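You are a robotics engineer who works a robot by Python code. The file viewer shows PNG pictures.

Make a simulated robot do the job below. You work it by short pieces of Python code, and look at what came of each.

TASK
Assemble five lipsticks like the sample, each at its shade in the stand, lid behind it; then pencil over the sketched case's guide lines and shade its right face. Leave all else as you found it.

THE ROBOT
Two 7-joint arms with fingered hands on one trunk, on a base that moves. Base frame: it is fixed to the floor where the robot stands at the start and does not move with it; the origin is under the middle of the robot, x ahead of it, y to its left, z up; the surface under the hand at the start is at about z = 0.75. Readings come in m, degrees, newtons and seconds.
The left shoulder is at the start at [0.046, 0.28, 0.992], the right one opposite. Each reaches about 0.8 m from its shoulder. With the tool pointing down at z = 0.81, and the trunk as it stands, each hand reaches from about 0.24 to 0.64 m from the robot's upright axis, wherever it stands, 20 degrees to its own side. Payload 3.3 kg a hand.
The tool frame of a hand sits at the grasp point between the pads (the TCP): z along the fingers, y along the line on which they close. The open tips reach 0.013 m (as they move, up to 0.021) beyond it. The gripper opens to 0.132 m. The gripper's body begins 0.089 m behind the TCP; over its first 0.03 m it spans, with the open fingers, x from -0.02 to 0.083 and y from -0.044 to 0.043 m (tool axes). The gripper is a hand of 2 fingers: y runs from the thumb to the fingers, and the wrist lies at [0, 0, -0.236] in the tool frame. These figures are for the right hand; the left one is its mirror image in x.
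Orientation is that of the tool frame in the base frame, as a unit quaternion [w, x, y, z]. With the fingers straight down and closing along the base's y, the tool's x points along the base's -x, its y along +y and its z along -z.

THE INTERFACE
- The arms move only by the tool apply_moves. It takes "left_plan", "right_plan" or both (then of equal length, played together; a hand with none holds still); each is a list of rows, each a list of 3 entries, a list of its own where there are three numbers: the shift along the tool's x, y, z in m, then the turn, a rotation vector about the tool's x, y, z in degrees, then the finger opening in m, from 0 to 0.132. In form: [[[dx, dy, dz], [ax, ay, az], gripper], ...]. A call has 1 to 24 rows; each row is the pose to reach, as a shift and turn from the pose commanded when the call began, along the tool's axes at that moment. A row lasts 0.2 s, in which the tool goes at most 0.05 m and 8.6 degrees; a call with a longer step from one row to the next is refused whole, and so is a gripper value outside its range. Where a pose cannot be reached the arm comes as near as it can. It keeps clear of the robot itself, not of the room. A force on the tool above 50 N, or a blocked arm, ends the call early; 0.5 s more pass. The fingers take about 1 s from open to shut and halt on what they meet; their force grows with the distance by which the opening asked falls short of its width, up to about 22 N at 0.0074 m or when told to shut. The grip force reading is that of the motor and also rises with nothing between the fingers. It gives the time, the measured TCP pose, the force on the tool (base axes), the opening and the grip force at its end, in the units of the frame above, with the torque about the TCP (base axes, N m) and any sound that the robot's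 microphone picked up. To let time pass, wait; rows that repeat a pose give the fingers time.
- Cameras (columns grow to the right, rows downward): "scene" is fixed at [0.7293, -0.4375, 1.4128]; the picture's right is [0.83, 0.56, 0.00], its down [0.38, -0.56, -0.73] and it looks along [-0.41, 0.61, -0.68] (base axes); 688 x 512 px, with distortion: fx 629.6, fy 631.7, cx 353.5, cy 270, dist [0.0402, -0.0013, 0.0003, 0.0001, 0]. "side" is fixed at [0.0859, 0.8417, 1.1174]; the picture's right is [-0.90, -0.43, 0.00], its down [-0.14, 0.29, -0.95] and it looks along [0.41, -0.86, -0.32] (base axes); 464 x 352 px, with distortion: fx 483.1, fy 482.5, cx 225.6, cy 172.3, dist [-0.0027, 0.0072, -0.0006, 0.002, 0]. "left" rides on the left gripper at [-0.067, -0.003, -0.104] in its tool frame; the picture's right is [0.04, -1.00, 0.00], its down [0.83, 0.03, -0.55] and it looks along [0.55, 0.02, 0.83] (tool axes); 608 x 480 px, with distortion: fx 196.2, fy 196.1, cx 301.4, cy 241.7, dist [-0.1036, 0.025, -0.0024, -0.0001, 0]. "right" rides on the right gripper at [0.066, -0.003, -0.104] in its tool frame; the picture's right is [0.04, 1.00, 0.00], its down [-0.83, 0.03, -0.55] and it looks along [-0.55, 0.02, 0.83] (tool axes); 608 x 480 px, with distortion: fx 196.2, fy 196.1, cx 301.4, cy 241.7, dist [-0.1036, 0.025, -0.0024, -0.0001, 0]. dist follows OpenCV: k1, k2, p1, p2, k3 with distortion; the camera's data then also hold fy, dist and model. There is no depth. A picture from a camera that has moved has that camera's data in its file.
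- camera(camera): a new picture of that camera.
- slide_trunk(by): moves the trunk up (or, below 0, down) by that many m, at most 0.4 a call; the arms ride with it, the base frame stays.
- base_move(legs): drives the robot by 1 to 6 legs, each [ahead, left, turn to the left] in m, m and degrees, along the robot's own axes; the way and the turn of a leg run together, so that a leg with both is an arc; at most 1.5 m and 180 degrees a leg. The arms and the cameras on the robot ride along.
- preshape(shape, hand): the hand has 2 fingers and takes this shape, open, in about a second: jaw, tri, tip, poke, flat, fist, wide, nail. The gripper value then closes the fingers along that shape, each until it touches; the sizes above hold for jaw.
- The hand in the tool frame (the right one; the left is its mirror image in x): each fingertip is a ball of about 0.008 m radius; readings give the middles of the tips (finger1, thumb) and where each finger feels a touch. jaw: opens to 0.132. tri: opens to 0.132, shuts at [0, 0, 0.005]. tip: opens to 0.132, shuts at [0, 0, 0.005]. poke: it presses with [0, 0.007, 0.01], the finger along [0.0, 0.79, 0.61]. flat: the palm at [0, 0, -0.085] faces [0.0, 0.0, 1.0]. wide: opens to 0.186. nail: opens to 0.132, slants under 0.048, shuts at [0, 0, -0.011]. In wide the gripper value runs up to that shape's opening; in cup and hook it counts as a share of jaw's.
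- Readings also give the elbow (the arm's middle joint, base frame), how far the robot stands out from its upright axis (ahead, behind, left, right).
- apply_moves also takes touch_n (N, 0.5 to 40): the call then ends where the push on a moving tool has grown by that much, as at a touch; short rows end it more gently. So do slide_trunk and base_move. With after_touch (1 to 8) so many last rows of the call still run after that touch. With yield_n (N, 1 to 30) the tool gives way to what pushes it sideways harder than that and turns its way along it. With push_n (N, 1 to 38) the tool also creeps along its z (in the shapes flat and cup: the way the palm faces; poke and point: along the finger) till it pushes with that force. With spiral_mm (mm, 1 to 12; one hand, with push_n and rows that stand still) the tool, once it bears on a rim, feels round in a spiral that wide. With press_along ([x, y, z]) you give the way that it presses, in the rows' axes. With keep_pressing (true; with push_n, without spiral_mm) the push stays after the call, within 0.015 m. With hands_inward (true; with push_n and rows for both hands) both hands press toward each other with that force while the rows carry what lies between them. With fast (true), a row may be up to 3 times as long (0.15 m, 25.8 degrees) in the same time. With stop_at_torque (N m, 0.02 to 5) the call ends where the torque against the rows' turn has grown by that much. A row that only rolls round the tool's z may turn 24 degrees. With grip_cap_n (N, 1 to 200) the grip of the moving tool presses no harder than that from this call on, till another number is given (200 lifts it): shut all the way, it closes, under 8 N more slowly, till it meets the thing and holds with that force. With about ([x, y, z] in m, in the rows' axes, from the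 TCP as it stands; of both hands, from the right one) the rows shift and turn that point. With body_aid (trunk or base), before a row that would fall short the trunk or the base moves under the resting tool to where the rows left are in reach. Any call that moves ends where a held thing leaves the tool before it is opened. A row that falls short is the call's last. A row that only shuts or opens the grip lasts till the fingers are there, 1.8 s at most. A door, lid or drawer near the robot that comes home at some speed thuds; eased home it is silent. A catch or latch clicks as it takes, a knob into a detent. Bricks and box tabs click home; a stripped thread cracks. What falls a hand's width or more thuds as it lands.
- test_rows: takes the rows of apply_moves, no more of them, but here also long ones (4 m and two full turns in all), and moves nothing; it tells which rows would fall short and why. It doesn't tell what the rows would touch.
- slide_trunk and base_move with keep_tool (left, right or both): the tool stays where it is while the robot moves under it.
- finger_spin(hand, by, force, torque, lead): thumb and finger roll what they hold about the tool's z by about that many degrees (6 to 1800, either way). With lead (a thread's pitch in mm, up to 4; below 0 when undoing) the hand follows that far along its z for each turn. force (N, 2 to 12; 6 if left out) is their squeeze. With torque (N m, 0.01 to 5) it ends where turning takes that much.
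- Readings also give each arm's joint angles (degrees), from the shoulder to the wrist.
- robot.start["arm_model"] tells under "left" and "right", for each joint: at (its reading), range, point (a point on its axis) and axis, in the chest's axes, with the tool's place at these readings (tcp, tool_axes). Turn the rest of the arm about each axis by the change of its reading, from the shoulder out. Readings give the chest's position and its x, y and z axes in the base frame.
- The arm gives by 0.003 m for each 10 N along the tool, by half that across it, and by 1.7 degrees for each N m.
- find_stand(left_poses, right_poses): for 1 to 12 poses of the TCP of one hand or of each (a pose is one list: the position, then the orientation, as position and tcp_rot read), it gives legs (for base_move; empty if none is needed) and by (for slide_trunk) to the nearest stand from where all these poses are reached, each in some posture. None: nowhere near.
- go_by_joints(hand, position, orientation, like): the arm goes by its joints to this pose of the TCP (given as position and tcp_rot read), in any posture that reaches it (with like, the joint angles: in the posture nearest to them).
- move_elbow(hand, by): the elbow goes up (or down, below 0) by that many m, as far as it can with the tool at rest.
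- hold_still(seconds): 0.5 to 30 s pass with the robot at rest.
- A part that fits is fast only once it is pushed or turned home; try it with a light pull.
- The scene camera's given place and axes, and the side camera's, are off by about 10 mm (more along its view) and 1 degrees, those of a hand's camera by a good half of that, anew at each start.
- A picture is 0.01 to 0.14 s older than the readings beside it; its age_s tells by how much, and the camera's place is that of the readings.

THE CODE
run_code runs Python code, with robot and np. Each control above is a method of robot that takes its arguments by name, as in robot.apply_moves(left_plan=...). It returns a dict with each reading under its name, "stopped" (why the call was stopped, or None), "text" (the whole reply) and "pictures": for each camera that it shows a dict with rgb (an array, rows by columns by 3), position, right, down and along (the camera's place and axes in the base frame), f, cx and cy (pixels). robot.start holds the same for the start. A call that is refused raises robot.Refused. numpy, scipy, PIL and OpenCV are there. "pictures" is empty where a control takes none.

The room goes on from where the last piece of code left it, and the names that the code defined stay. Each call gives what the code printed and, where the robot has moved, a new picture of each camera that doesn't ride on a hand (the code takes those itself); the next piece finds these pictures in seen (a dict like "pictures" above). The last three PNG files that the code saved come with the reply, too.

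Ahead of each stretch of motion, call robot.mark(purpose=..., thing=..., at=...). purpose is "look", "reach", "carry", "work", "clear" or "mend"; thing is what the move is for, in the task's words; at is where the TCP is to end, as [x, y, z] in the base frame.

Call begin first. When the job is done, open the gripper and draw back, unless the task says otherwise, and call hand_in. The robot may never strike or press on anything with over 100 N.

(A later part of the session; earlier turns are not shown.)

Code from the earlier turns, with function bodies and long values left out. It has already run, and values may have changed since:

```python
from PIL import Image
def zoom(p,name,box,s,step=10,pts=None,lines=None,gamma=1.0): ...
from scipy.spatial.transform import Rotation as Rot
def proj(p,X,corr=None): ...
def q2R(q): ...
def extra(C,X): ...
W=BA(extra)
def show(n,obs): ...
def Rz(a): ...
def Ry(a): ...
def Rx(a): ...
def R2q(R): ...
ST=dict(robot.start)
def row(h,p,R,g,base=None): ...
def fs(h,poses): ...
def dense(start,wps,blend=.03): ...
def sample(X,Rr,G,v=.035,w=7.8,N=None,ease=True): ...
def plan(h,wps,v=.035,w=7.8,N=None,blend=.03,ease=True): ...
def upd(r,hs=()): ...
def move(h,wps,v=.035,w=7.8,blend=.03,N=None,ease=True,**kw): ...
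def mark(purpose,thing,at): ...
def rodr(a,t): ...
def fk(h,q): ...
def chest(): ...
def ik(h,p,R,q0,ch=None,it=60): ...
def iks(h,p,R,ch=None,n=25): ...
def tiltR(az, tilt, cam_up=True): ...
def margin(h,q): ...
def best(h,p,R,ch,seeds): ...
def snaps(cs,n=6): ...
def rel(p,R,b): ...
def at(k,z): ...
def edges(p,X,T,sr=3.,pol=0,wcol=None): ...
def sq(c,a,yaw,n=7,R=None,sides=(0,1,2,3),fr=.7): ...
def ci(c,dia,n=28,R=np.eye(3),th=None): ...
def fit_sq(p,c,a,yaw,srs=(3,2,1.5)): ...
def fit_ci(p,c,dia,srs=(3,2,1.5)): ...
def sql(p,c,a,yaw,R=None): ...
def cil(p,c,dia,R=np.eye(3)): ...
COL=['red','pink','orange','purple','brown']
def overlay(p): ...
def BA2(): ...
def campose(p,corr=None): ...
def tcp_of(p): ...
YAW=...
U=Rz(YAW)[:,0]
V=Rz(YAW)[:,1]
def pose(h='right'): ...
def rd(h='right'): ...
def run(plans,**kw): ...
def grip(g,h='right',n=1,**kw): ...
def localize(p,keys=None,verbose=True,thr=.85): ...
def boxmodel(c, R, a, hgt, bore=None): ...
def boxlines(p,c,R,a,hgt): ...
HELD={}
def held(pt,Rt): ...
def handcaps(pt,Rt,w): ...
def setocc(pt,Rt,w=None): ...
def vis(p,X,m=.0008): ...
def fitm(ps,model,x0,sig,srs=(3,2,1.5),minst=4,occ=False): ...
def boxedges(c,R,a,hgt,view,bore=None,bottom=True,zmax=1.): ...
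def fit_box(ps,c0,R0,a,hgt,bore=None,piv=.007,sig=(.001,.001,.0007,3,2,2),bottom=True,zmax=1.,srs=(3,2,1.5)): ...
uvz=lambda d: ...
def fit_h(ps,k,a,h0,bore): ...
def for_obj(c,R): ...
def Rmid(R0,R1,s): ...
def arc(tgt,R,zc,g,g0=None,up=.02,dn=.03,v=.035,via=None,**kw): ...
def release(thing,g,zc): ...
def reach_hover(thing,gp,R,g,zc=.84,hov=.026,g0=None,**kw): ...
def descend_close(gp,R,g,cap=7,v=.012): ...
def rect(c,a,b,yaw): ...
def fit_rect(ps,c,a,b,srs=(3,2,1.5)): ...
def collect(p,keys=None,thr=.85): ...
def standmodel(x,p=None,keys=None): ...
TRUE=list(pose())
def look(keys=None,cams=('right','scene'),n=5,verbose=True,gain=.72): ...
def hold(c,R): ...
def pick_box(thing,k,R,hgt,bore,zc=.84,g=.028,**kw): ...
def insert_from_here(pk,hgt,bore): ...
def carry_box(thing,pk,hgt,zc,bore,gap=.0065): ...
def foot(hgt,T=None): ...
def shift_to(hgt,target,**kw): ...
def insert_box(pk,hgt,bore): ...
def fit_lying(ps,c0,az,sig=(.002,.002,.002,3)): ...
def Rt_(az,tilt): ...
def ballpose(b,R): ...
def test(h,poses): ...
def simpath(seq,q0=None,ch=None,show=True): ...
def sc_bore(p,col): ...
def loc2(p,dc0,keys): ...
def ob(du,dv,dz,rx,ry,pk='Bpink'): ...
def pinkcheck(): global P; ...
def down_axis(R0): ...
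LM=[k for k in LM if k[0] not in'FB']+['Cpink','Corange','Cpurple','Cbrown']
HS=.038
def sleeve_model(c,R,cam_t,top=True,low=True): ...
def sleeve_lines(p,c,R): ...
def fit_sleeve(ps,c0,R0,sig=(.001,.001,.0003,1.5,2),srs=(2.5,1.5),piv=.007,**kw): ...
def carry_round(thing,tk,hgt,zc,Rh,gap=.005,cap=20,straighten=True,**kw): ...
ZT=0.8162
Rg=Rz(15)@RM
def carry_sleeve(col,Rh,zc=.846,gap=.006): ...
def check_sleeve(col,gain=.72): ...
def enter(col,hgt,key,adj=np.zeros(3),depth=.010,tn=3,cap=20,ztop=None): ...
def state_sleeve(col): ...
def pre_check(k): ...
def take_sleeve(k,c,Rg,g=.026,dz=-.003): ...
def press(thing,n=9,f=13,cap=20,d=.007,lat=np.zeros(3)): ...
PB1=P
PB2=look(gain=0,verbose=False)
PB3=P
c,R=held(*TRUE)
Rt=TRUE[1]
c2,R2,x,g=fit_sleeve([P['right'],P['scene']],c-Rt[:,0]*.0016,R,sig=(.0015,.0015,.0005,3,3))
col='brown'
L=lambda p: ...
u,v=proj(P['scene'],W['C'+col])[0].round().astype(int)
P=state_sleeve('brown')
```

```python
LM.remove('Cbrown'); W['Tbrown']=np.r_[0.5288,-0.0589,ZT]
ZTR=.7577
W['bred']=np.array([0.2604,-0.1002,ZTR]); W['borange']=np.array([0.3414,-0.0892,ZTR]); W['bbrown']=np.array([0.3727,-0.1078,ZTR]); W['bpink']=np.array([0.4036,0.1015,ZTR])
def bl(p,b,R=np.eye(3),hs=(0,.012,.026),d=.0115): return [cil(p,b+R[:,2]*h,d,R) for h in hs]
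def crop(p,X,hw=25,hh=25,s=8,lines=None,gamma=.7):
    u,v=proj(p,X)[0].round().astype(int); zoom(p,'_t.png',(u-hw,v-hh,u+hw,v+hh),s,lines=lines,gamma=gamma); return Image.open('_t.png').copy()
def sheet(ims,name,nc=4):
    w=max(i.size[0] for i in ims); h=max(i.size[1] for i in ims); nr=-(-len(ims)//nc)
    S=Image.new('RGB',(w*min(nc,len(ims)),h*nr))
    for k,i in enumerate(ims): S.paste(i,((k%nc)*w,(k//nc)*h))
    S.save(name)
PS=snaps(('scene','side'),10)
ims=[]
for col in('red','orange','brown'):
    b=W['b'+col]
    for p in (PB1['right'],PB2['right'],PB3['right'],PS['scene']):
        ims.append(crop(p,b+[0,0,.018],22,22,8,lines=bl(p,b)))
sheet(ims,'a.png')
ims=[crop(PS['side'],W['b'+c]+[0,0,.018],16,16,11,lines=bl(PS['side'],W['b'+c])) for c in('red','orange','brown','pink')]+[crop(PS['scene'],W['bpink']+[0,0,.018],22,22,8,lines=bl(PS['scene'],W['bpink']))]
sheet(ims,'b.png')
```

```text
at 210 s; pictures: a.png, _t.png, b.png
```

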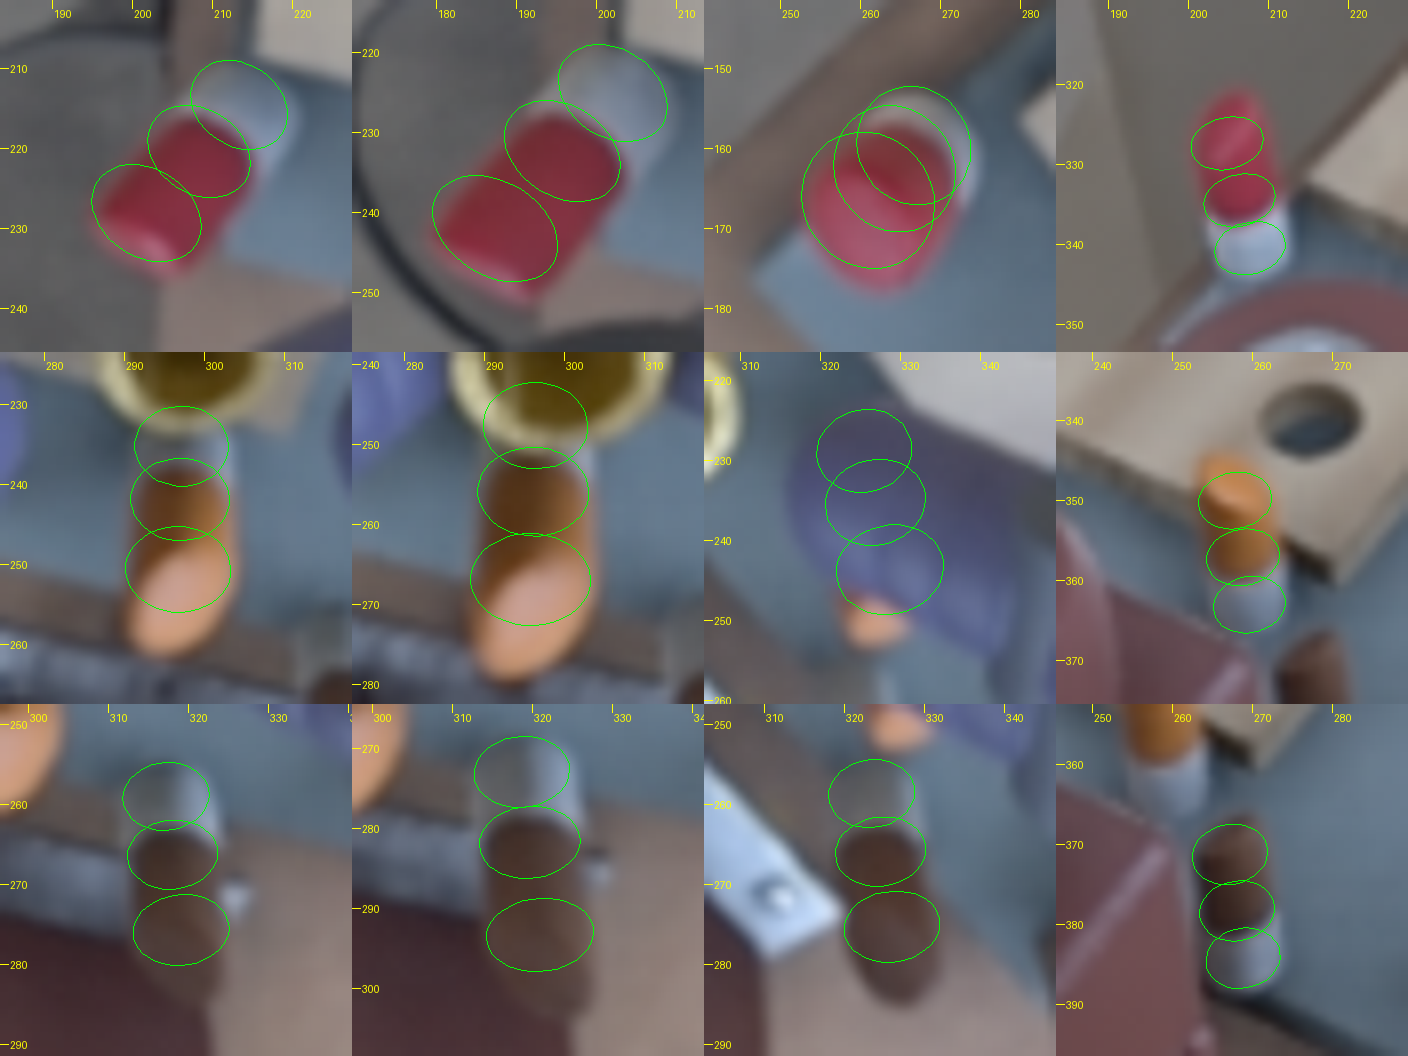

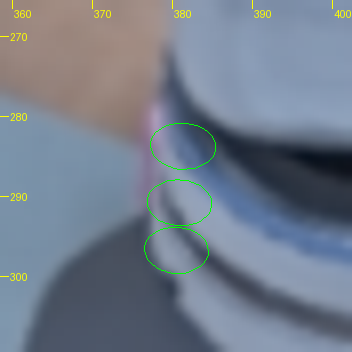

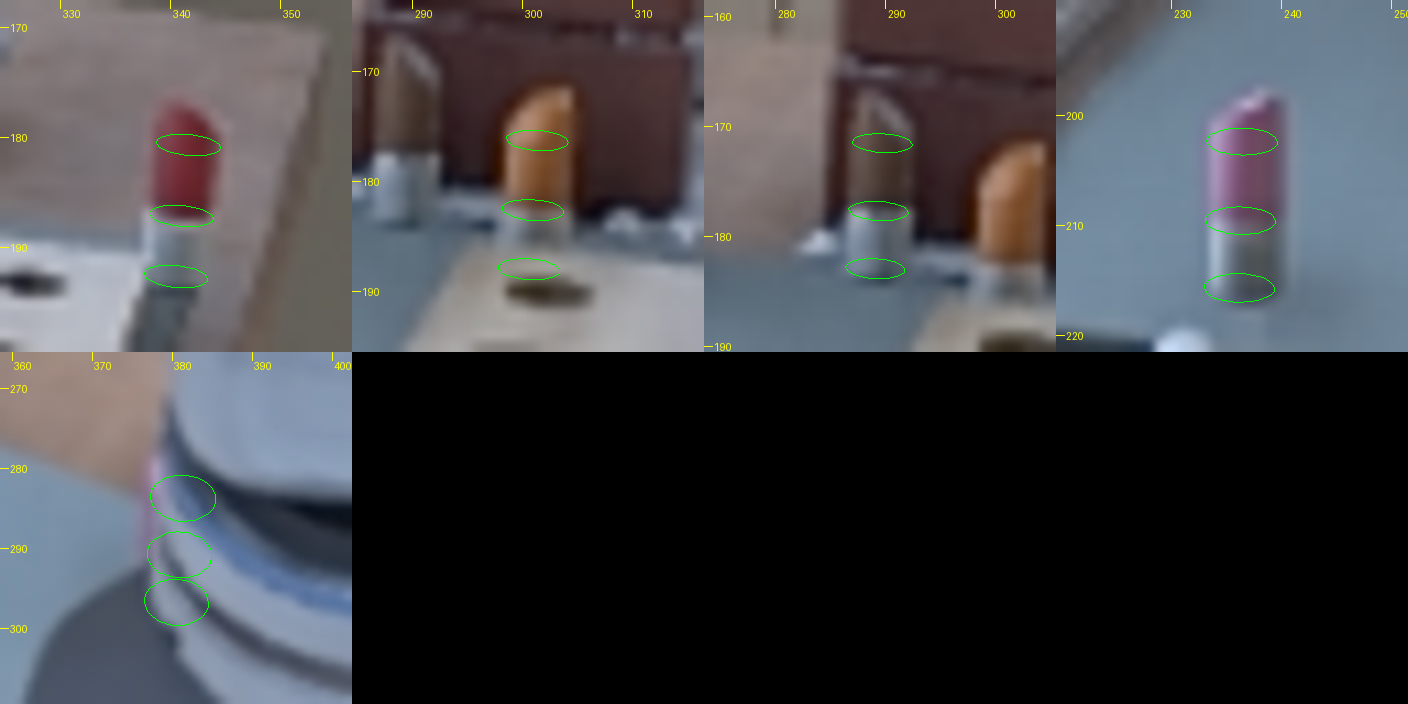

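```python
def bullet_model(b,R,cam_t,dw=.0118,dc=.012,hc=.013,wax=(.015,.025),cup=True,base=True):
    X=[];T=[]
    d=R.T@(cam_t-(b+R[:,2]*.013)); a0=np.arctan2(d[1],d[0]); rho=np.hypot(d[0],d[1])
    for s in(-1,1):
        for (h0,h1,dd,on) in((wax[0],wax[1],dw,True),(.002,.011,dc,cup)):
            if not on: continue
            a=a0+s*np.arccos(min(.99,dd/2/rho))
            for h in np.linspace(h0,h1,6):
                X.append(b+R@np.array([dd/2*np.cos(a),dd/2*np.sin(a),h])); T.append(R[:,2])
    A,B=ci(b+R[:,2]*hc,dw,R=R,th=a0+np.linspace(-1.0,1.0,10)); X+=list(A);T+=list(B)
    if base:
        A,B=ci(b,dc,R=R,th=a0+np.linspace(-1.1,1.1,10)); X+=list(A);T+=list(B)
    return np.array(X),np.array(T)
def fit_dims(ps,b0):
    ct={id(p):campose(p)[1] for p in ps}
    x,g=fitm(ps,lambda x,p:bullet_model(b0+[x[0],x[1],0],np.eye(3),ct[id(p)],x[2],x[3],x[4]),[0,0,.0118,.012,.013],[.002,.002,.001,.001,.002],srs=(2,1.5))
    print(x*1000,g); return b0+[x[0],x[1],0]
W['bred']=fit_dims([PB1['right'],PB2['right'],PB3['right'],PS['scene']],W['bred'])
W['borange']=fit_dims([PB1['right'],PB2['right'],PS['scene']],W['borange'])
W['bbrown']=fit_dims([PB1['right'],PB2['right'],PB3['right'],PS['scene']],W['bbrown'])
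W['bpink']=fit_dims([PB1['scene'],PB3['scene'],PS['side']],W['bpink'])
print([W['b'+c] for c in('red','orange','brown','pink')])
def Raxis(az):  # lying bullet, z axis toward tip at azimuth az
    return Rz(az)@Ry(90)
b0=np.array([.402,.127,.7555]); ims=[]
for p in (PB1['right'],PB3['right'],PB3['scene'],PS['side']):
    try: ims.append(crop(p,b0+[-.004,.018,0],22,22,8,lines=bl(p,b0,Raxis(104),hs=(0,.013,.026,.036))))
    except Exception as e: print(e)
sheet(ims,'a.png')
```

```text
[ 1.1747 -0.3217 11.2538 12.2964 13.1961] 0.8579545454545454
[ 0.5254 -0.0856 11.4688 11.6948 13.308 ] 0.7424242424242424
[ 0.0799 -0.357  10.9314 13.0283 12.871 ] 0.7954545454545454
[-1.0092 -0.3398 11.9179 12.301  13.0038] 0.8636363636363636
[array([ 0.2616, -0.1005,  0.7577]), array([ 0.3419, -0.0893,  0.7577]), array([ 0.3728, -0.1082,  0.7577]), array([0.4026, 0.1012, 0.7577])]
at 210 s; pictures: _t.png, a.png
```

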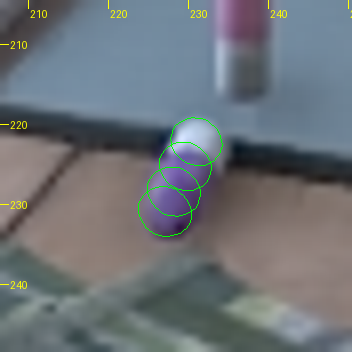

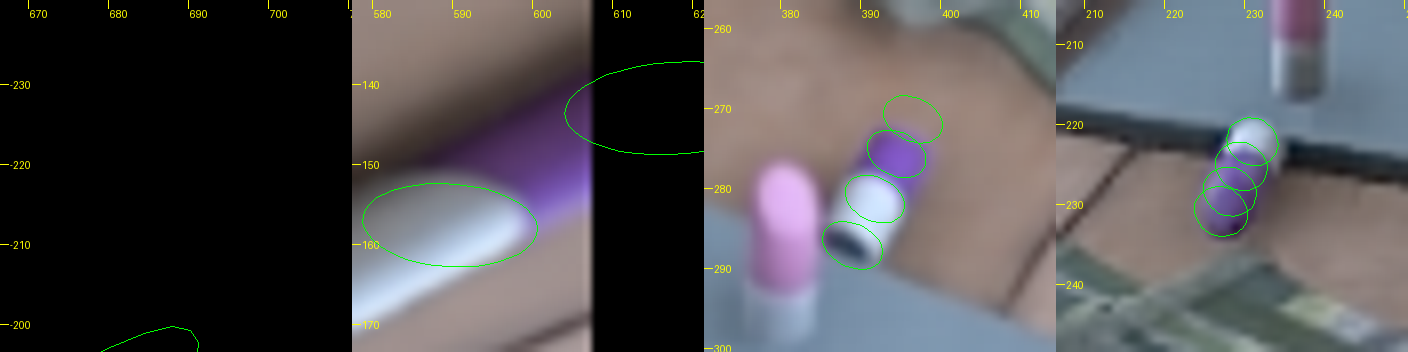

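```python
def fit_bullet(ps,b0,R0,sig=(.001,.001,.0004,2,2),srs=(2.5,1.5),piv=.022,occ=True,**kw):
    def un(x):
        R=R0@Rot.from_rotvec(np.radians([x[3],x[4],0])).as_matrix(); return b0+R0@x[:3]+R0[:,2]*piv-R[:,2]*piv,R
    ct={id(p):campose(p)[1] for p in ps}
    x,g=fitm(ps,lambda x,p:bullet_model(*un(x),ct[id(p)],dw=.0114,dc=.012,hc=.0131,**kw),np.zeros(5),sig,srs=srs,occ=occ)
    return (*un(x),x,g)
bP,RP,x,g=fit_bullet([PB3['scene'],PB1['scene'],PS['side']],np.array([.402,.127,.7555]),Raxis(104),sig=(.0004,.002,.002,4,.5),occ=False,base=False)
print(bP,RP[:,2],x,g,np.degrees(np.arctan2(RP[1,2],RP[0,2])))
azP=np.degrees(np.arctan2(RP[1,2],RP[0,2]))
def follow(q,path,n=10):
    worst=0
    for (pa,Ra),(pb,Rb) in zip(path[:-1],path[1:]):
        for t in np.linspace(0,1,n+1)[1:]:
            q,e,el=ik('right',pa+(pb-pa)*t,Rmid(Ra,Rb,t),q); worst=max(worst,e)
    return q,worst,el
q0=np.array(ST['right_joint angles']); p0,R0=pose()
ballP=bP+RP[:,2]*.022
for cam_up in(False,True):
  for th in(30,40,50):
    R1=tiltR(azP-180,th,cam_up)
    Rv=tiltR(azP-180,0,cam_up)
    path=[(p0,R0),(np.r_[.45,.05,.87],Rmid(R0,Rv,.5)),(ballP+[0,0,.06],Rv),(ballpose(ballP,R1),R1)]
    q1,w1,el=follow(q0,path)
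    print('cam_up',cam_up,'th',th,q1.round(),round(w1,4),el.round(2))
    for az in(104,70,40,10,-20,-50):
        R2=tiltR(az,90-th,not cam_up); b2=W['Tpurple']+[0,0,.0115]
        Rv2=tiltR(az,0,not cam_up)
        q2,w2,el=follow(q1,[(ballpose(ballP,R1),R1),(ballP+[0,0,.08],Rv),(np.r_[.48,.03,.88],Rv2),(ballpose(b2,R2),R2)])
        print('     az',az,q2.round(),round(w2,4),el.round(2))
```

```text
[0.4009 0.1273 0.7547] [-0.206   0.9786  0.0011] [ 0.0008  0.0002  0.0005  2.1145 -0.061 ] 0.8137254901960784 101.88545877583789
cam_up False th 30 [  74.   16. -119.   81.  -84.  -13.  172.] 0.0168 [0.4  0.14 1.14]
     az 104 [  45.   51. -104.    5.   -0.  104.  129.] 0.0425 [ 0.33 -0.09  1.12]
     az 70 [ 23.  70. -85.  43.  39.  63. 172.] 0.0163 [ 0.28 -0.14  1.12]
     az 40 [-28.  41.  36.  83. -49.  12. 117.] 0.0361 [ 0.13 -0.13  1.04]
     az 10 [  3.  36.  91.   2. -81. -13.  43.] 0.1339 [ 0.22 -0.09  1.03]
     az -20 [ 68.  38. -57.   2. -60. -19. 172.] 0.2134 [0.4  0.03 1.16]
     az -50 [ 45.  -6.   7.   2.  82.  -5. 128.] 0.2011 [0.32 0.2  1.05]
cam_up False th 40 [  73.   -1. -134.   64.  -84.    0.  172.] 0.0215 [0.36 0.21 1.13]
     az 104 [  58.   59. -120.   24.    2.   88.  131.] 0.0227 [ 0.34 -0.05  1.09]
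     az 70 [  51.   81. -107.   65.   11.   50.  153.] 0.0227 [ 0.28 -0.16  1.18]
     az 40 [-30.  47.  34.  90. -50.   2. 127.] 0.0361 [ 0.15 -0.15  1.06]
     az 10 [  9.  48.  63.   2. -79.  -9.  65.] 0.1287 [ 0.27 -0.11  1.07]
     az -20 [ 70.  40. -56.   2. -67. -18. 172.] 0.1851 [0.4  0.02 1.16]
     az -50 [ 53.  -4.  15.   2.  82. -12. 114.] 0.1973 [0.36 0.18 1.09]
cam_up False th 50 [  70.  -12. -147.   53.  -84.   10.  172.] 0.0244 [0.33 0.25 1.11]
     az 104 [  67.   51. -130.   17.  -34.   86.  101.] 0.0261 [ 0.37 -0.04  1.14]
     az 70 [  62.   84. -104.   73.  -19.   39.  138.] 0.0261 [ 0.28 -0.16  1.2 ]
     az 40 [-30.  57.  28.  94. -51.  -4. 139.] 0.0361 [ 0.17 -0.17  1.09]
     az 10 [ 34.  58.  16.   2. -79.  -9.  96.] 0.1212 [ 0.33 -0.1   1.13]
     az -20 [ 71.  41. -54.   2. -71. -21. 172.] 0.1564 [0.4  0.01 1.17]
     az -50 [ 26. -19.  36. 103.  73. -37.  41.] 0.1936 [0.22 0.21 0.99]
cam_up True th 30 [  76.   14. -123.   87.  -83.  -14.    2.] 0.0003 [0.4  0.15 1.15]
     az 104 [  45.   50. -104.    2.   -1.  105.  -51.] 0.0422 [ 0.33 -0.08  1.11]
     az 70 [ 24.  67. -89.  37.  50.  64.   1.] 0.0003 [ 0.28 -0.13  1.11]
     az 40 [  61.   79. -147.   82.   57.    9.   -1.] 0.0003 [ 0.28 -0.16  1.18]
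     az 10 [  56.   76. -142.  104.   64.  -32.   -9.] 0.0003 [ 0.29 -0.15  1.17]
     az -20 [  78.   52. -142.  112.  -54.  -86.  113.] 0.0013 [ 0.38 -0.04  1.17]
     az -50 [  82.   24. -147.   91.  -84.  -38.  164.] 0.0159 [0.41 0.09 1.17]
cam_up True th 40 [  75.    1. -134.   75.  -84.   -4.    3.] 0.0003 [0.37 0.21 1.14]
     az 104 [  57.   59. -120.   23.    1.   89.  -49.] 0.0183 [ 0.34 -0.05  1.09]
     az 70 [  64.   79. -129.   63.   25.   49.  -18.] 0.0003 [ 0.29 -0.15  1.18]
     az 40 [  84.   91. -147.   93.   23.   10.  -13.] 0.0002 [ 0.25 -0.18  1.21]
     az 10 [  77.   86. -146.  111.   34.  -32.   -2.] 0.0002 [ 0.27 -0.17  1.2 ]
     az -20 [  87.   69. -147.  117.   -3.  -72.   55.] 0.0003 [ 0.34 -0.11  1.2 ]
     az -50 [  86.   33. -140.   99.  -84.  -41.  157.] 0.0001 [0.41 0.05 1.19]
cam_up True th 50 [  72.  -12. -147.   61.  -84.    8.    1.] 0.0042 [0.33 0.25 1.12]
     az 104 [  72.   57. -133.   30.  -22.   80.  -67.] 0.0002 [ 0.36 -0.07  1.16]
     az 70 [  91.   82. -141.   74.   -7.   40.  -34.] 0.0002 [ 0.29 -0.16  1.21]
     az 40 [ 103.   96. -147.   98.   -8.    6.  -17.] 0.0002 [ 0.23 -0.19  1.21]
     az 10 [  96.   92. -145.  113.   -0.  -30.    9.] 0.0001 [ 0.25 -0.18  1.21]
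     az -20 [  92.   72. -137.  116.  -35.  -57.   72.] 0.0003 [ 0.33 -0.12  1.22]
     az -50 [  91.   45. -134.  102.  -76.  -39.  139.] 0.0001 [ 0.4  -0.01  1.21]
at 210 s; pictures: none, as the robot has not moved
```

```python
HB=.027
gp=W['borange']+[0,0,HB]; p0,R0=pose()
t=test('right',[(np.r_[p0[:2],.866],R0),(np.r_[gp[:2],.866],Rg),(gp,Rg),(np.r_[gp[:2],.86],Rg),(at('Torange',.86),Rg)]); print(t); assert 'every' in t
release('gold sleeve in the brown case',.023,.866)
reach_hover('orange bullet',gp+[.001,0,0],Rg,.024,zc=.868,hov=.030,g0=.023)
P=look()
def see_bullet(P,col,name='a.png'):
    b,R,x,g=fit_bullet([P['right'],P['scene']],W['b'+col],np.eye(3),sig=(.001,.001,.0001,.1,.1))
    print('bullet',b,uvz(b-W['b'+col]),g,'in tool',(TRUE[1].T@(b+[0,0,.022]-TRUE[0])*1000).round(1))
    zoom(P['right'],name,(220,160,380,300),6,lines=bl(P['right'],b,hs=(0,.0131,.026)),gamma=.8)
    return b
b=see_bullet(P,'orange')
for col in COL:
    c,a,g=fit_ci(P['scene'],W['T'+col],.012,(2,1.5)); print(col,c,uvz(c-W['T'+col]),uvz(c-W['F'+col]),a,g)
```

```text
every row is in reach
[right] t=212.6 p=[ 0.5287 -0.0549  0.8137] err=[1.1 0.8 0.6] er=[0.1 0.2 0.1] F=[-0.2, -0.5, 0.8] w=0.0235 gf=0.0 j=[82, 69, -107, 73, -64, 4, 97] stop=None
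[right] t=215.0 p=[ 0.3419 -0.0892  0.8097] err=[-1.   0.1 -5. ] er=[0.  0.3 0.3] F=[0.0, -0.4, -0.9] w=0.0249 gf=0.0 j=[80, 101, -114, 118, -58, -14, 104] stop=None
loc 7 rms 0.09 dc [ 0.8  0.3 -0.1] [ 0.02 -0.05  0.11] tcp [ 0.3426 -0.089   0.8099] vs belief [0.7 0.2 0.2] [-0.2   0.    0.01]
bullet [ 0.3417 -0.0894  0.7578] [-0.28 -0.07  0.06] 0.9390243902439024 in tool [ 0.  -0.8 30.2]
red [0.5116 0.1007 0.8162] [0.14 0.08 0.  ] [ 0.74  0.38 47.76] 0.01206176463218607 1.0
pink [0.5156 0.0614 0.8162] [-0.06  0.42  0.  ] [ 0.39  0.87 47.78] 0.011700765379090412 1.0
orange [0.5188 0.0209 0.8162] [-1.42 -0.3   0.  ] [-0.89  0.28 47.84] 0.012093541784597464 1.0
purple [ 0.5247 -0.0179  0.8162] [0.04 1.11 0.  ] [ 0.74  0.98 47.79] 0.012157806271050172 1.0
brown [ 0.5285 -0.0587  0.8162] [-0.3   0.21  0.  ] [-0.09  0.07 47.76] 0.012083505683905671 0.9642857142857143
at 215 s; pictures: scene, side, a.png
```

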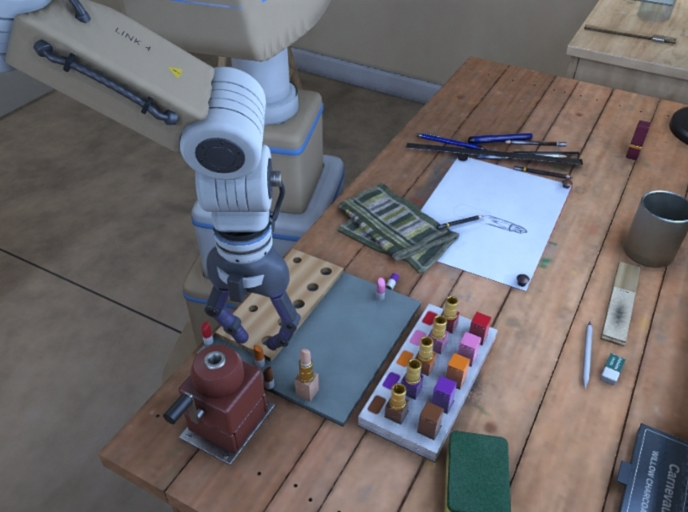

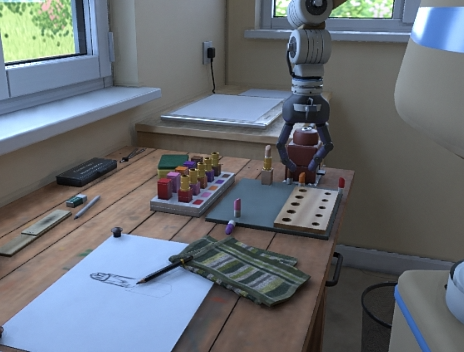

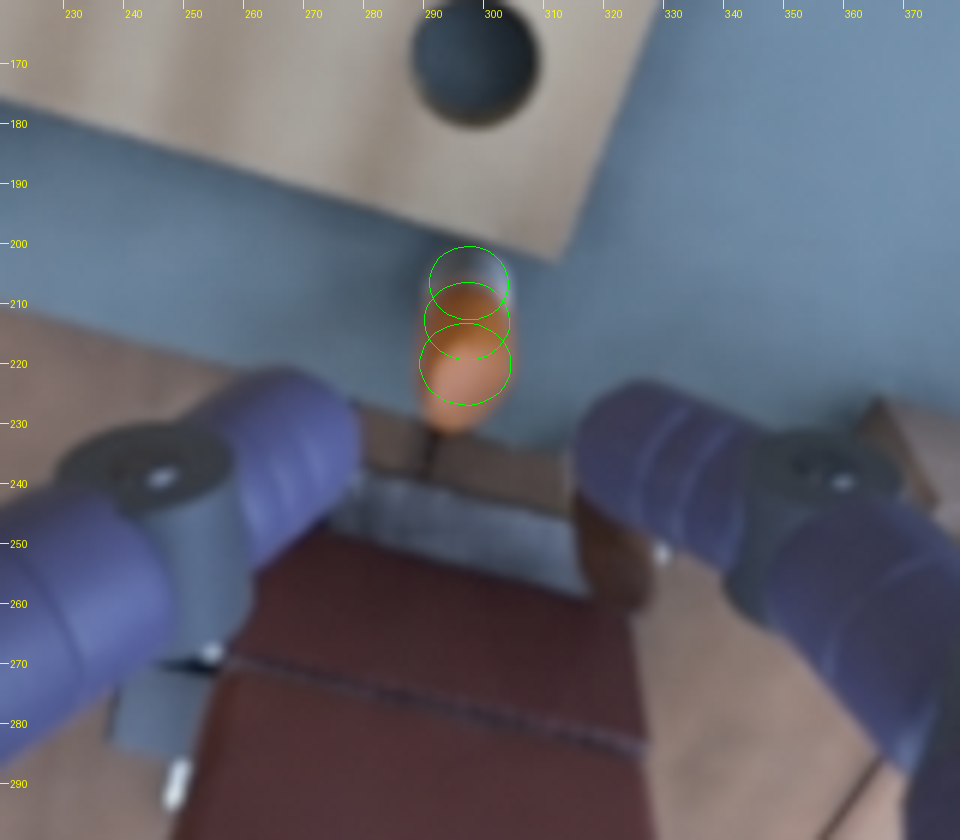

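```python
for col in COL:
    c,a,g=fit_ci(P['scene'],W['T'+col],.012,(2,1.5)); W['T'+col]=c
def hold_b(b,R):  # HELD['c'] = bullet base
    hold(b,R)
def take_bullet(col,b,Rg,g=.022,cap=6):
    gp=np.r_[b[:2],ZTR+HB]+Rg[:,1]*.0003
    descend_close(gp,Rg,g,cap=cap)
    P=look(gain=.6)
    b2,R2,x,gd=fit_bullet([P['right'],P['scene']],b,np.eye(3),sig=(.001,.001,.0003,2,2)); print(uvz(b2-b),x[3:],gd)
    hold(b2,R2); print('grip pt in tool',(TRUE[1].T@(b2+R2[:,2]*.022-TRUE[0])*1000).round(1), ST['right_touch'])
    zoom(P['right'],'c.png',(262,190,332,270),10,lines=bl(P['right'],b2,R2,hs=(0,.0131,.026)),gamma=.7)
    return P
P=take_bullet('orange',b,Rg)
```

```text
[right] t=217.1 p=[ 0.3424 -0.0902  0.7855] err=[ 0.5 -0.9  0.8] er=[ 0.2 -0.1 -0.3] F=[0.3, -1.2, 0.9] w=0.0095 gf=6.1 j=[78, 98, -119, 114, -50, -14, 102] stop=None
loc 7 rms 0.11 dc [0.6 1.7 0.1] [-0.04 -0.03 -0.01] tcp [ 0.3429 -0.09    0.785 ] vs belief [ 1.  -0.7  0.3] [ 0.28 -0.04 -0.27]
[0.56 0.59 0.43] [ 1.4744 -0.9368] 0.9423076923076923
grip pt in tool [ 1.  -0.8  4.8] [[0.0008, 0.0059, 0.0056], [0.0018, -0.0064, 0.0034]]
at 217 s; pictures: scene, side, c.png
```

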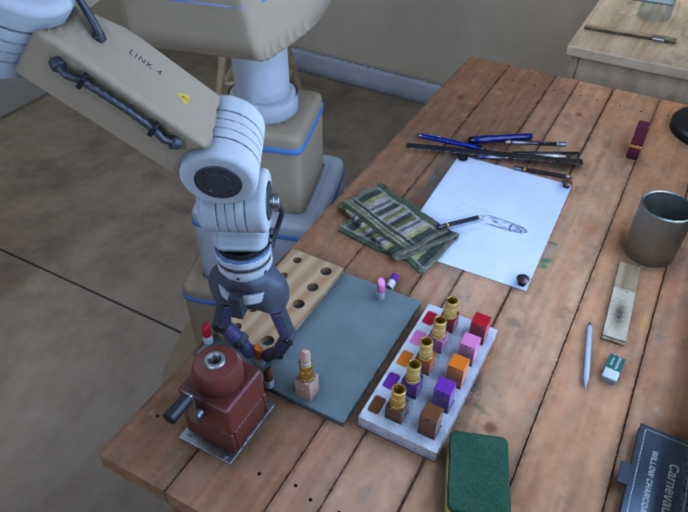

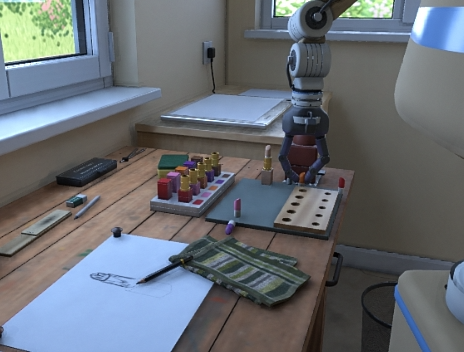

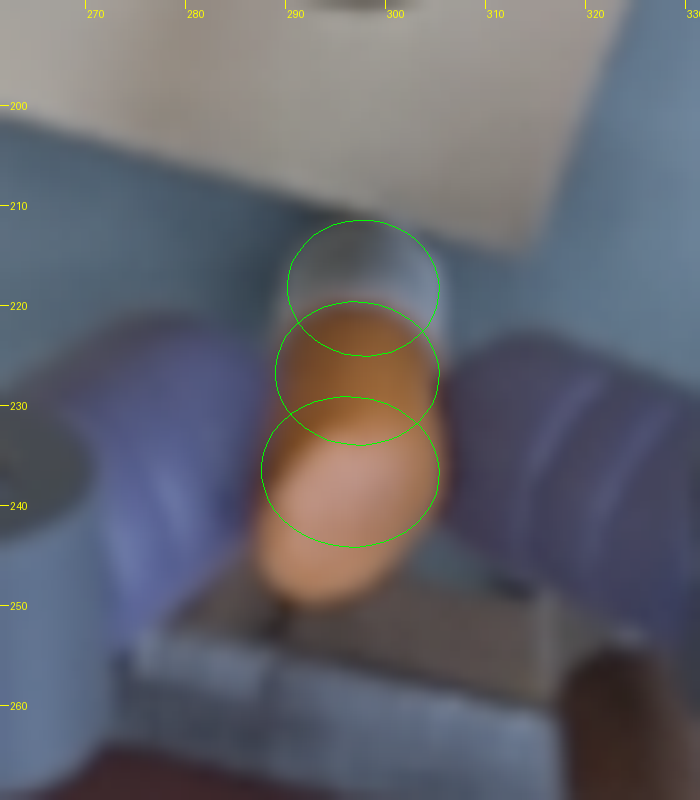

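```python
def carry_bullet(col,hR,zc=.866,gap=.005,cap=6,via=None):
    hp=W['T'+col]+[0,0,gap]-hR@HELD['c']
    mark('carry',col+' bullet',hp-[0,0,gap+.010])
    p0,R0=pose()
    w=[(p0+[0,0,.012],R0,0.,.004),(np.r_[p0[:2],zc-.01],R0,0.,.03)]+(via or [])+[(np.r_[hp[:2],zc],hR,0.,.02),(hp,hR,0.)]
    return move('right',w,grip_cap_n=cap)
def check_bullet(col,gain=.72,sig=(.001,.001,.0004,2.5,2.5),cams=('right','scene')):
    P=look(gain=gain,n=8,cams=('right','scene','side'))
    b,R=held(*TRUE)
    b2,R2,x,g=fit_bullet([P[c] for c in cams],b,R,sig=sig); print('fit',(x[:3]*1000).round(2),x[3:].round(2),g)
    hold(b2,R2); print('foot-bore',uvz(b2-W['T'+col]),'axis',uvz(R2[:,2]),'touch',ST['right_touch'])
    L=lambda p:bl(p,b2,R2,hs=(0,.0131,.026),d=.0118)+[cil(p,W['T'+col],.012),cil(p,W['T'+col],.016)]
    ims=[crop(P['right'],b2+R2[:,2]*.012,28,32,11,lines=l) for l in (L(P['right']),None)]; sheet(ims,'a.png')
    ims=[crop(P['scene'],b2+R2[:,2]*.008,20,24,14,lines=l) for l in (L(P['scene']),None)]+[crop(P['side'],b2+R2[:,2]*.008,10,17,19,lines=L(P['side']))]; sheet(ims,'b.png')
    return P
carry_bullet('orange',Rg)
P=check_bullet('orange')
```

```text
[right] t=219.5 p=[0.5193 0.0187 0.849 ] err=[-0.3 -1.1  1. ] er=[-0.1 -0.1 -0.3] F=[-0.2, -0.1, 0.6] w=0.0091 gf=5.9 j=[85, 66, -101, 85, -73, -2, 112] stop=None
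loc 7 rms 0.05 dc [ 1.5 -0.5 -0.3] [0.03 0.04 0.04] tcp [0.5199 0.0194 0.8487] vs belief [ 0.3 -0.4  0.7] [ 0.05 -0.01 -0.13]
fit [-0.17  0.31 -0.6 ] [-0.92 -0.09] 0.9056603773584906
foot-bore [ 0.14 -0.45  5.11] axis [-17.91  -3.79 999.83] touch [[0.0005, 0.0053, 0.005], [0.0011, -0.0052, 0.0041]]
at 220 s; pictures: scene, side, a.png, _t.png, b.png
```

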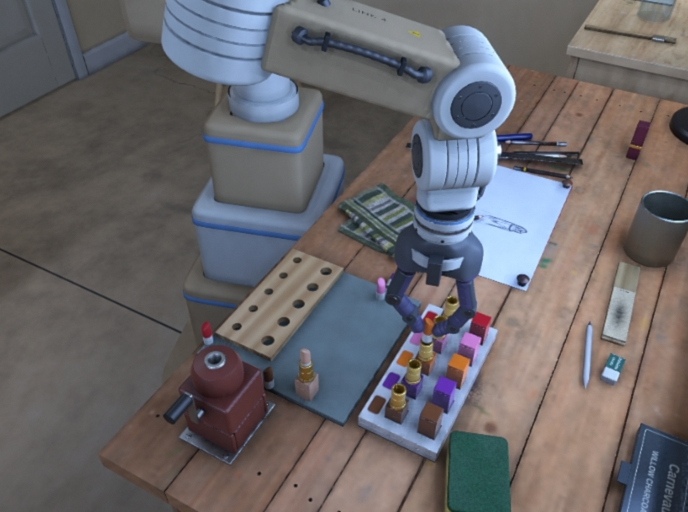

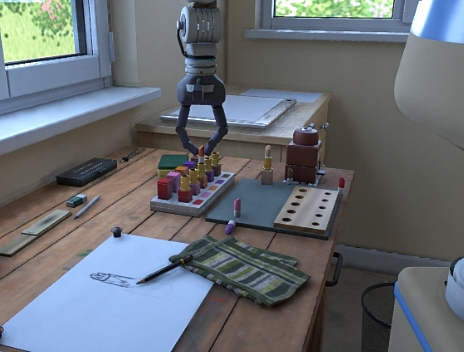

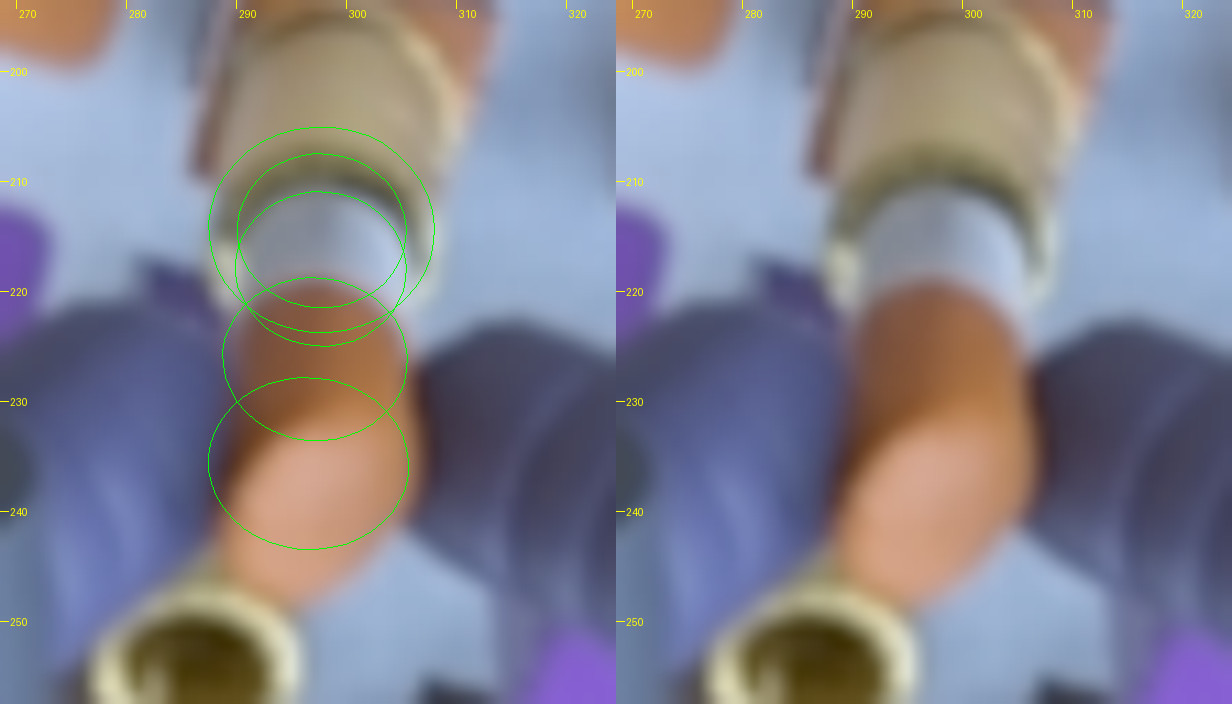

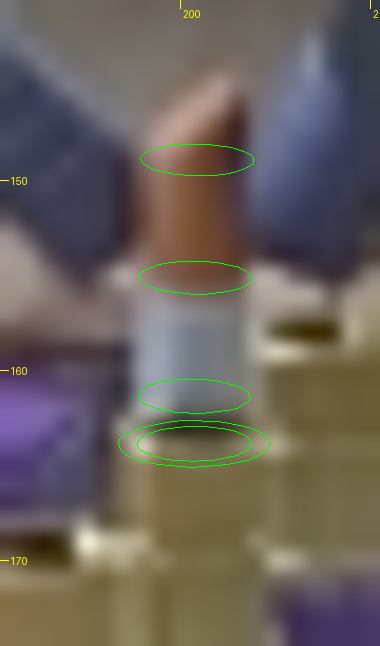

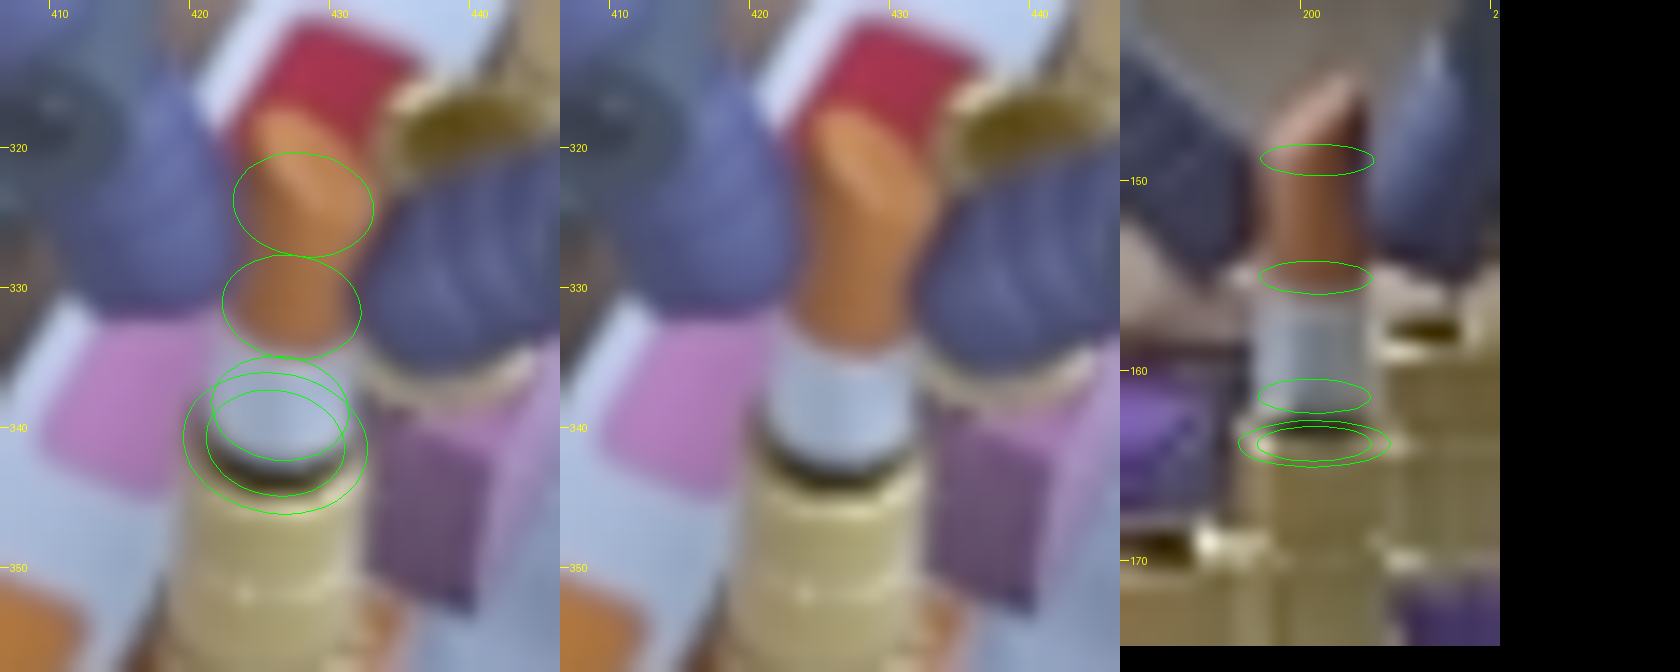

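```python
def state_bullet(col,**kw):
    P=look(n=8,cams=('right','scene','side'))
    b,R=held(*TRUE)
    b2,R2,x,g=fit_bullet([P['right'],P['scene']],b,R,sig=(.001,.001,.001,2.5,2.5),cup=False,base=False)
    print('held foot',uvz(b-W['T'+col]),'fit foot',uvz(b2-W['T'+col]),'grip pt',uvz(b2+R2[:,2]*.022-W['T'+col]),'axis',uvz(R2[:,2]),g,ST['right_touch'])
    ims=[crop(P['right'],b2+R2[:,2]*.015,24,30,11),crop(P['scene'],b2+R2[:,2]*.012,19,24,14),crop(P['side'],b2+R2[:,2]*.012,10,17,19)]; sheet(ims,'a.png')
    return P
r=enter('orange',0.,'T',adj=np.zeros(3),depth=.008,tn=2,cap=6)
P=state_bullet('orange')
```

```text
shift [-0.07  0.33 -2.92]
[right] t=221.2 p=[0.5188 0.0185 0.8353] err=[-0.9 -1.3 -0.3] er=[-0.1 -0.1 -0.2] F=[-0.3, -0.2, 0.2] w=0.0091 gf=6.1 j=[82, 65, -101, 84, -71, -2, 112] stop=None
loc 7 rms 0.07 dc [-0.5  0.7 -0.9] [ 0.02  0.04 -0.12] tcp [0.5191 0.0198 0.8354] vs belief [-0.6 -0.1 -0.2] [-0.12 -0.04 -0.03]
held foot [-0.58 -0.07 -8.24] fit foot [-0.39 -0.14 -7.88] grip pt [-0.89 -0.08 14.12] axis [-22.82   2.77 999.74] 1.0 [[0.0007, 0.0061, 0.0045], [0.0007, -0.0056, 0.0035]]
at 221 s; pictures: scene, side, _t.png, a.png
```

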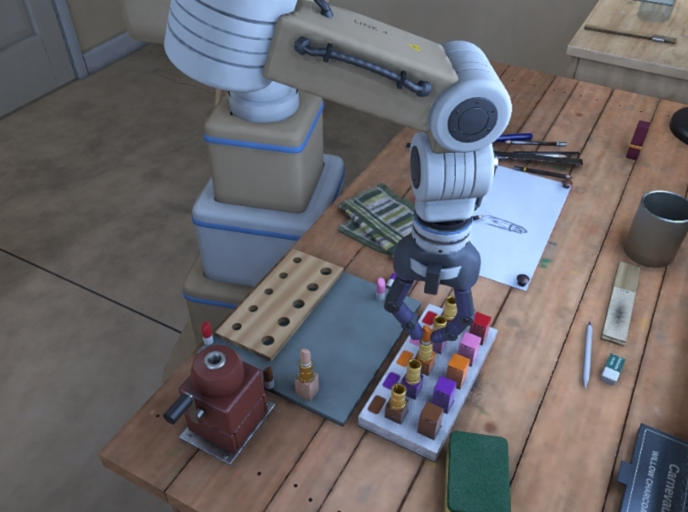

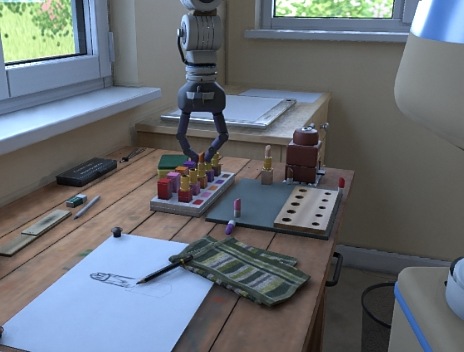

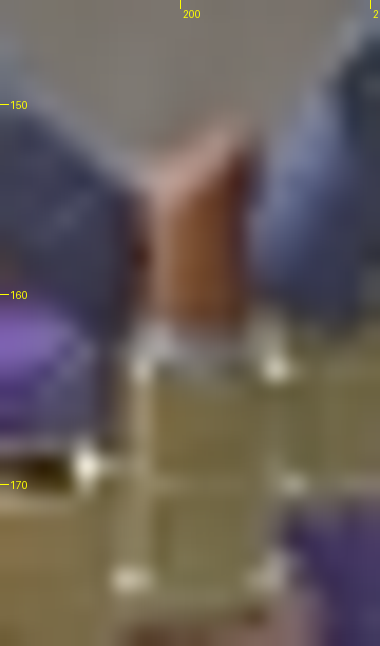

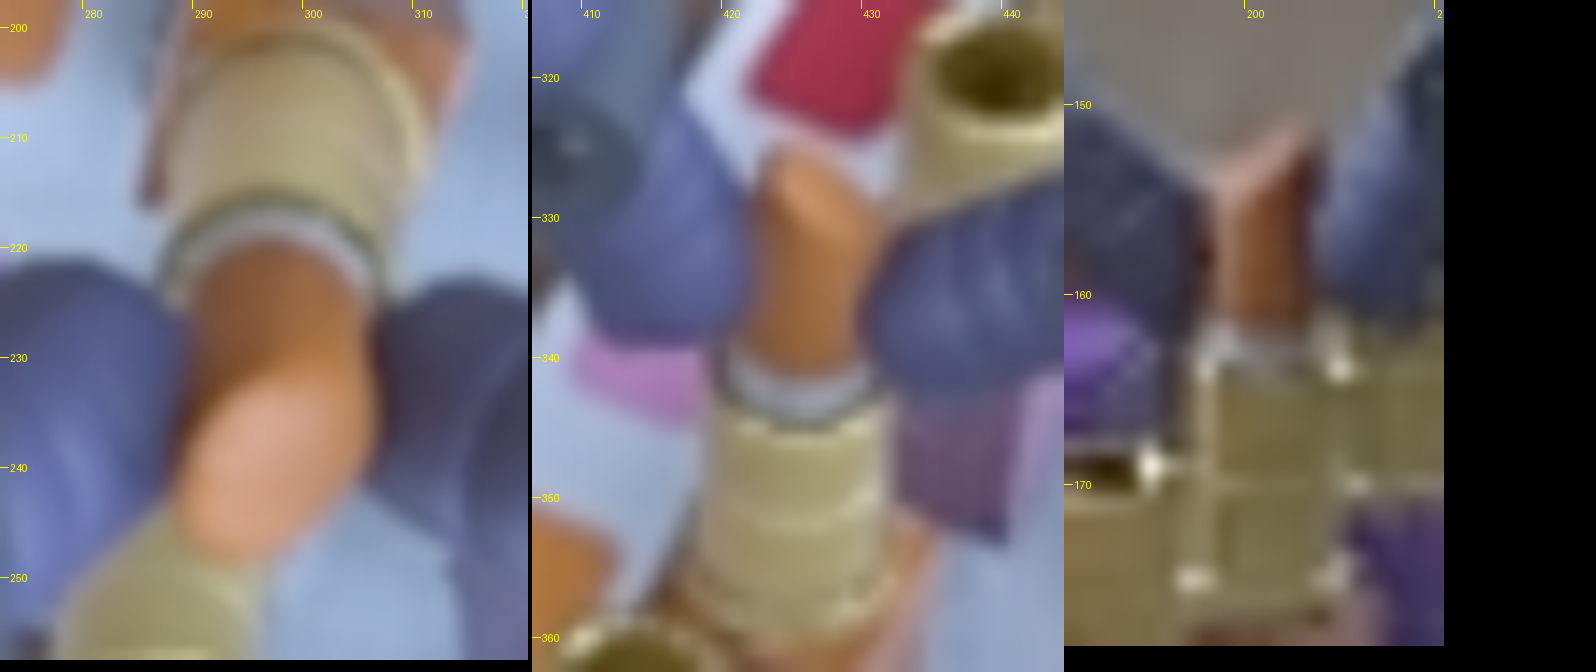

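```python
r=press('press the orange bullet home',n=7,f=5,cap=7,d=.003,lat=U*.0003)
P=state_bullet('orange')
```

```text
[right] t=222.8 p=[0.5191 0.0188 0.8335] err=[-0.5 -1.  -1.9] er=[ 0.  -0.2 -0.2] F=[-0.1, 1.0, 4.3] w=0.0088 gf=6.9 j=[82, 65, -101, 84, -70, -2, 111] stop=None
mean [0.12, -0.29, 4.44]
loc 6 rms 0.04 dc [ 0.9 -0.  -1. ] [ 0.07  0.03 -0.09] tcp [0.5192 0.02   0.8344] vs belief [0.1 1.2 0.9] [-0.02  0.01  0.22]
held foot [-0.41  0.12 -9.19] fit foot [ 0.09  0.05 -8.17] grip pt [-0.52  0.15 13.82] axis [-27.91   4.32 999.6 ] 1.0 [[0.0018, 0.0074, 0.0042], [0.0011, -0.0056, 0.0043]]
at 223 s; pictures: scene, side, _t.png, a.png
```

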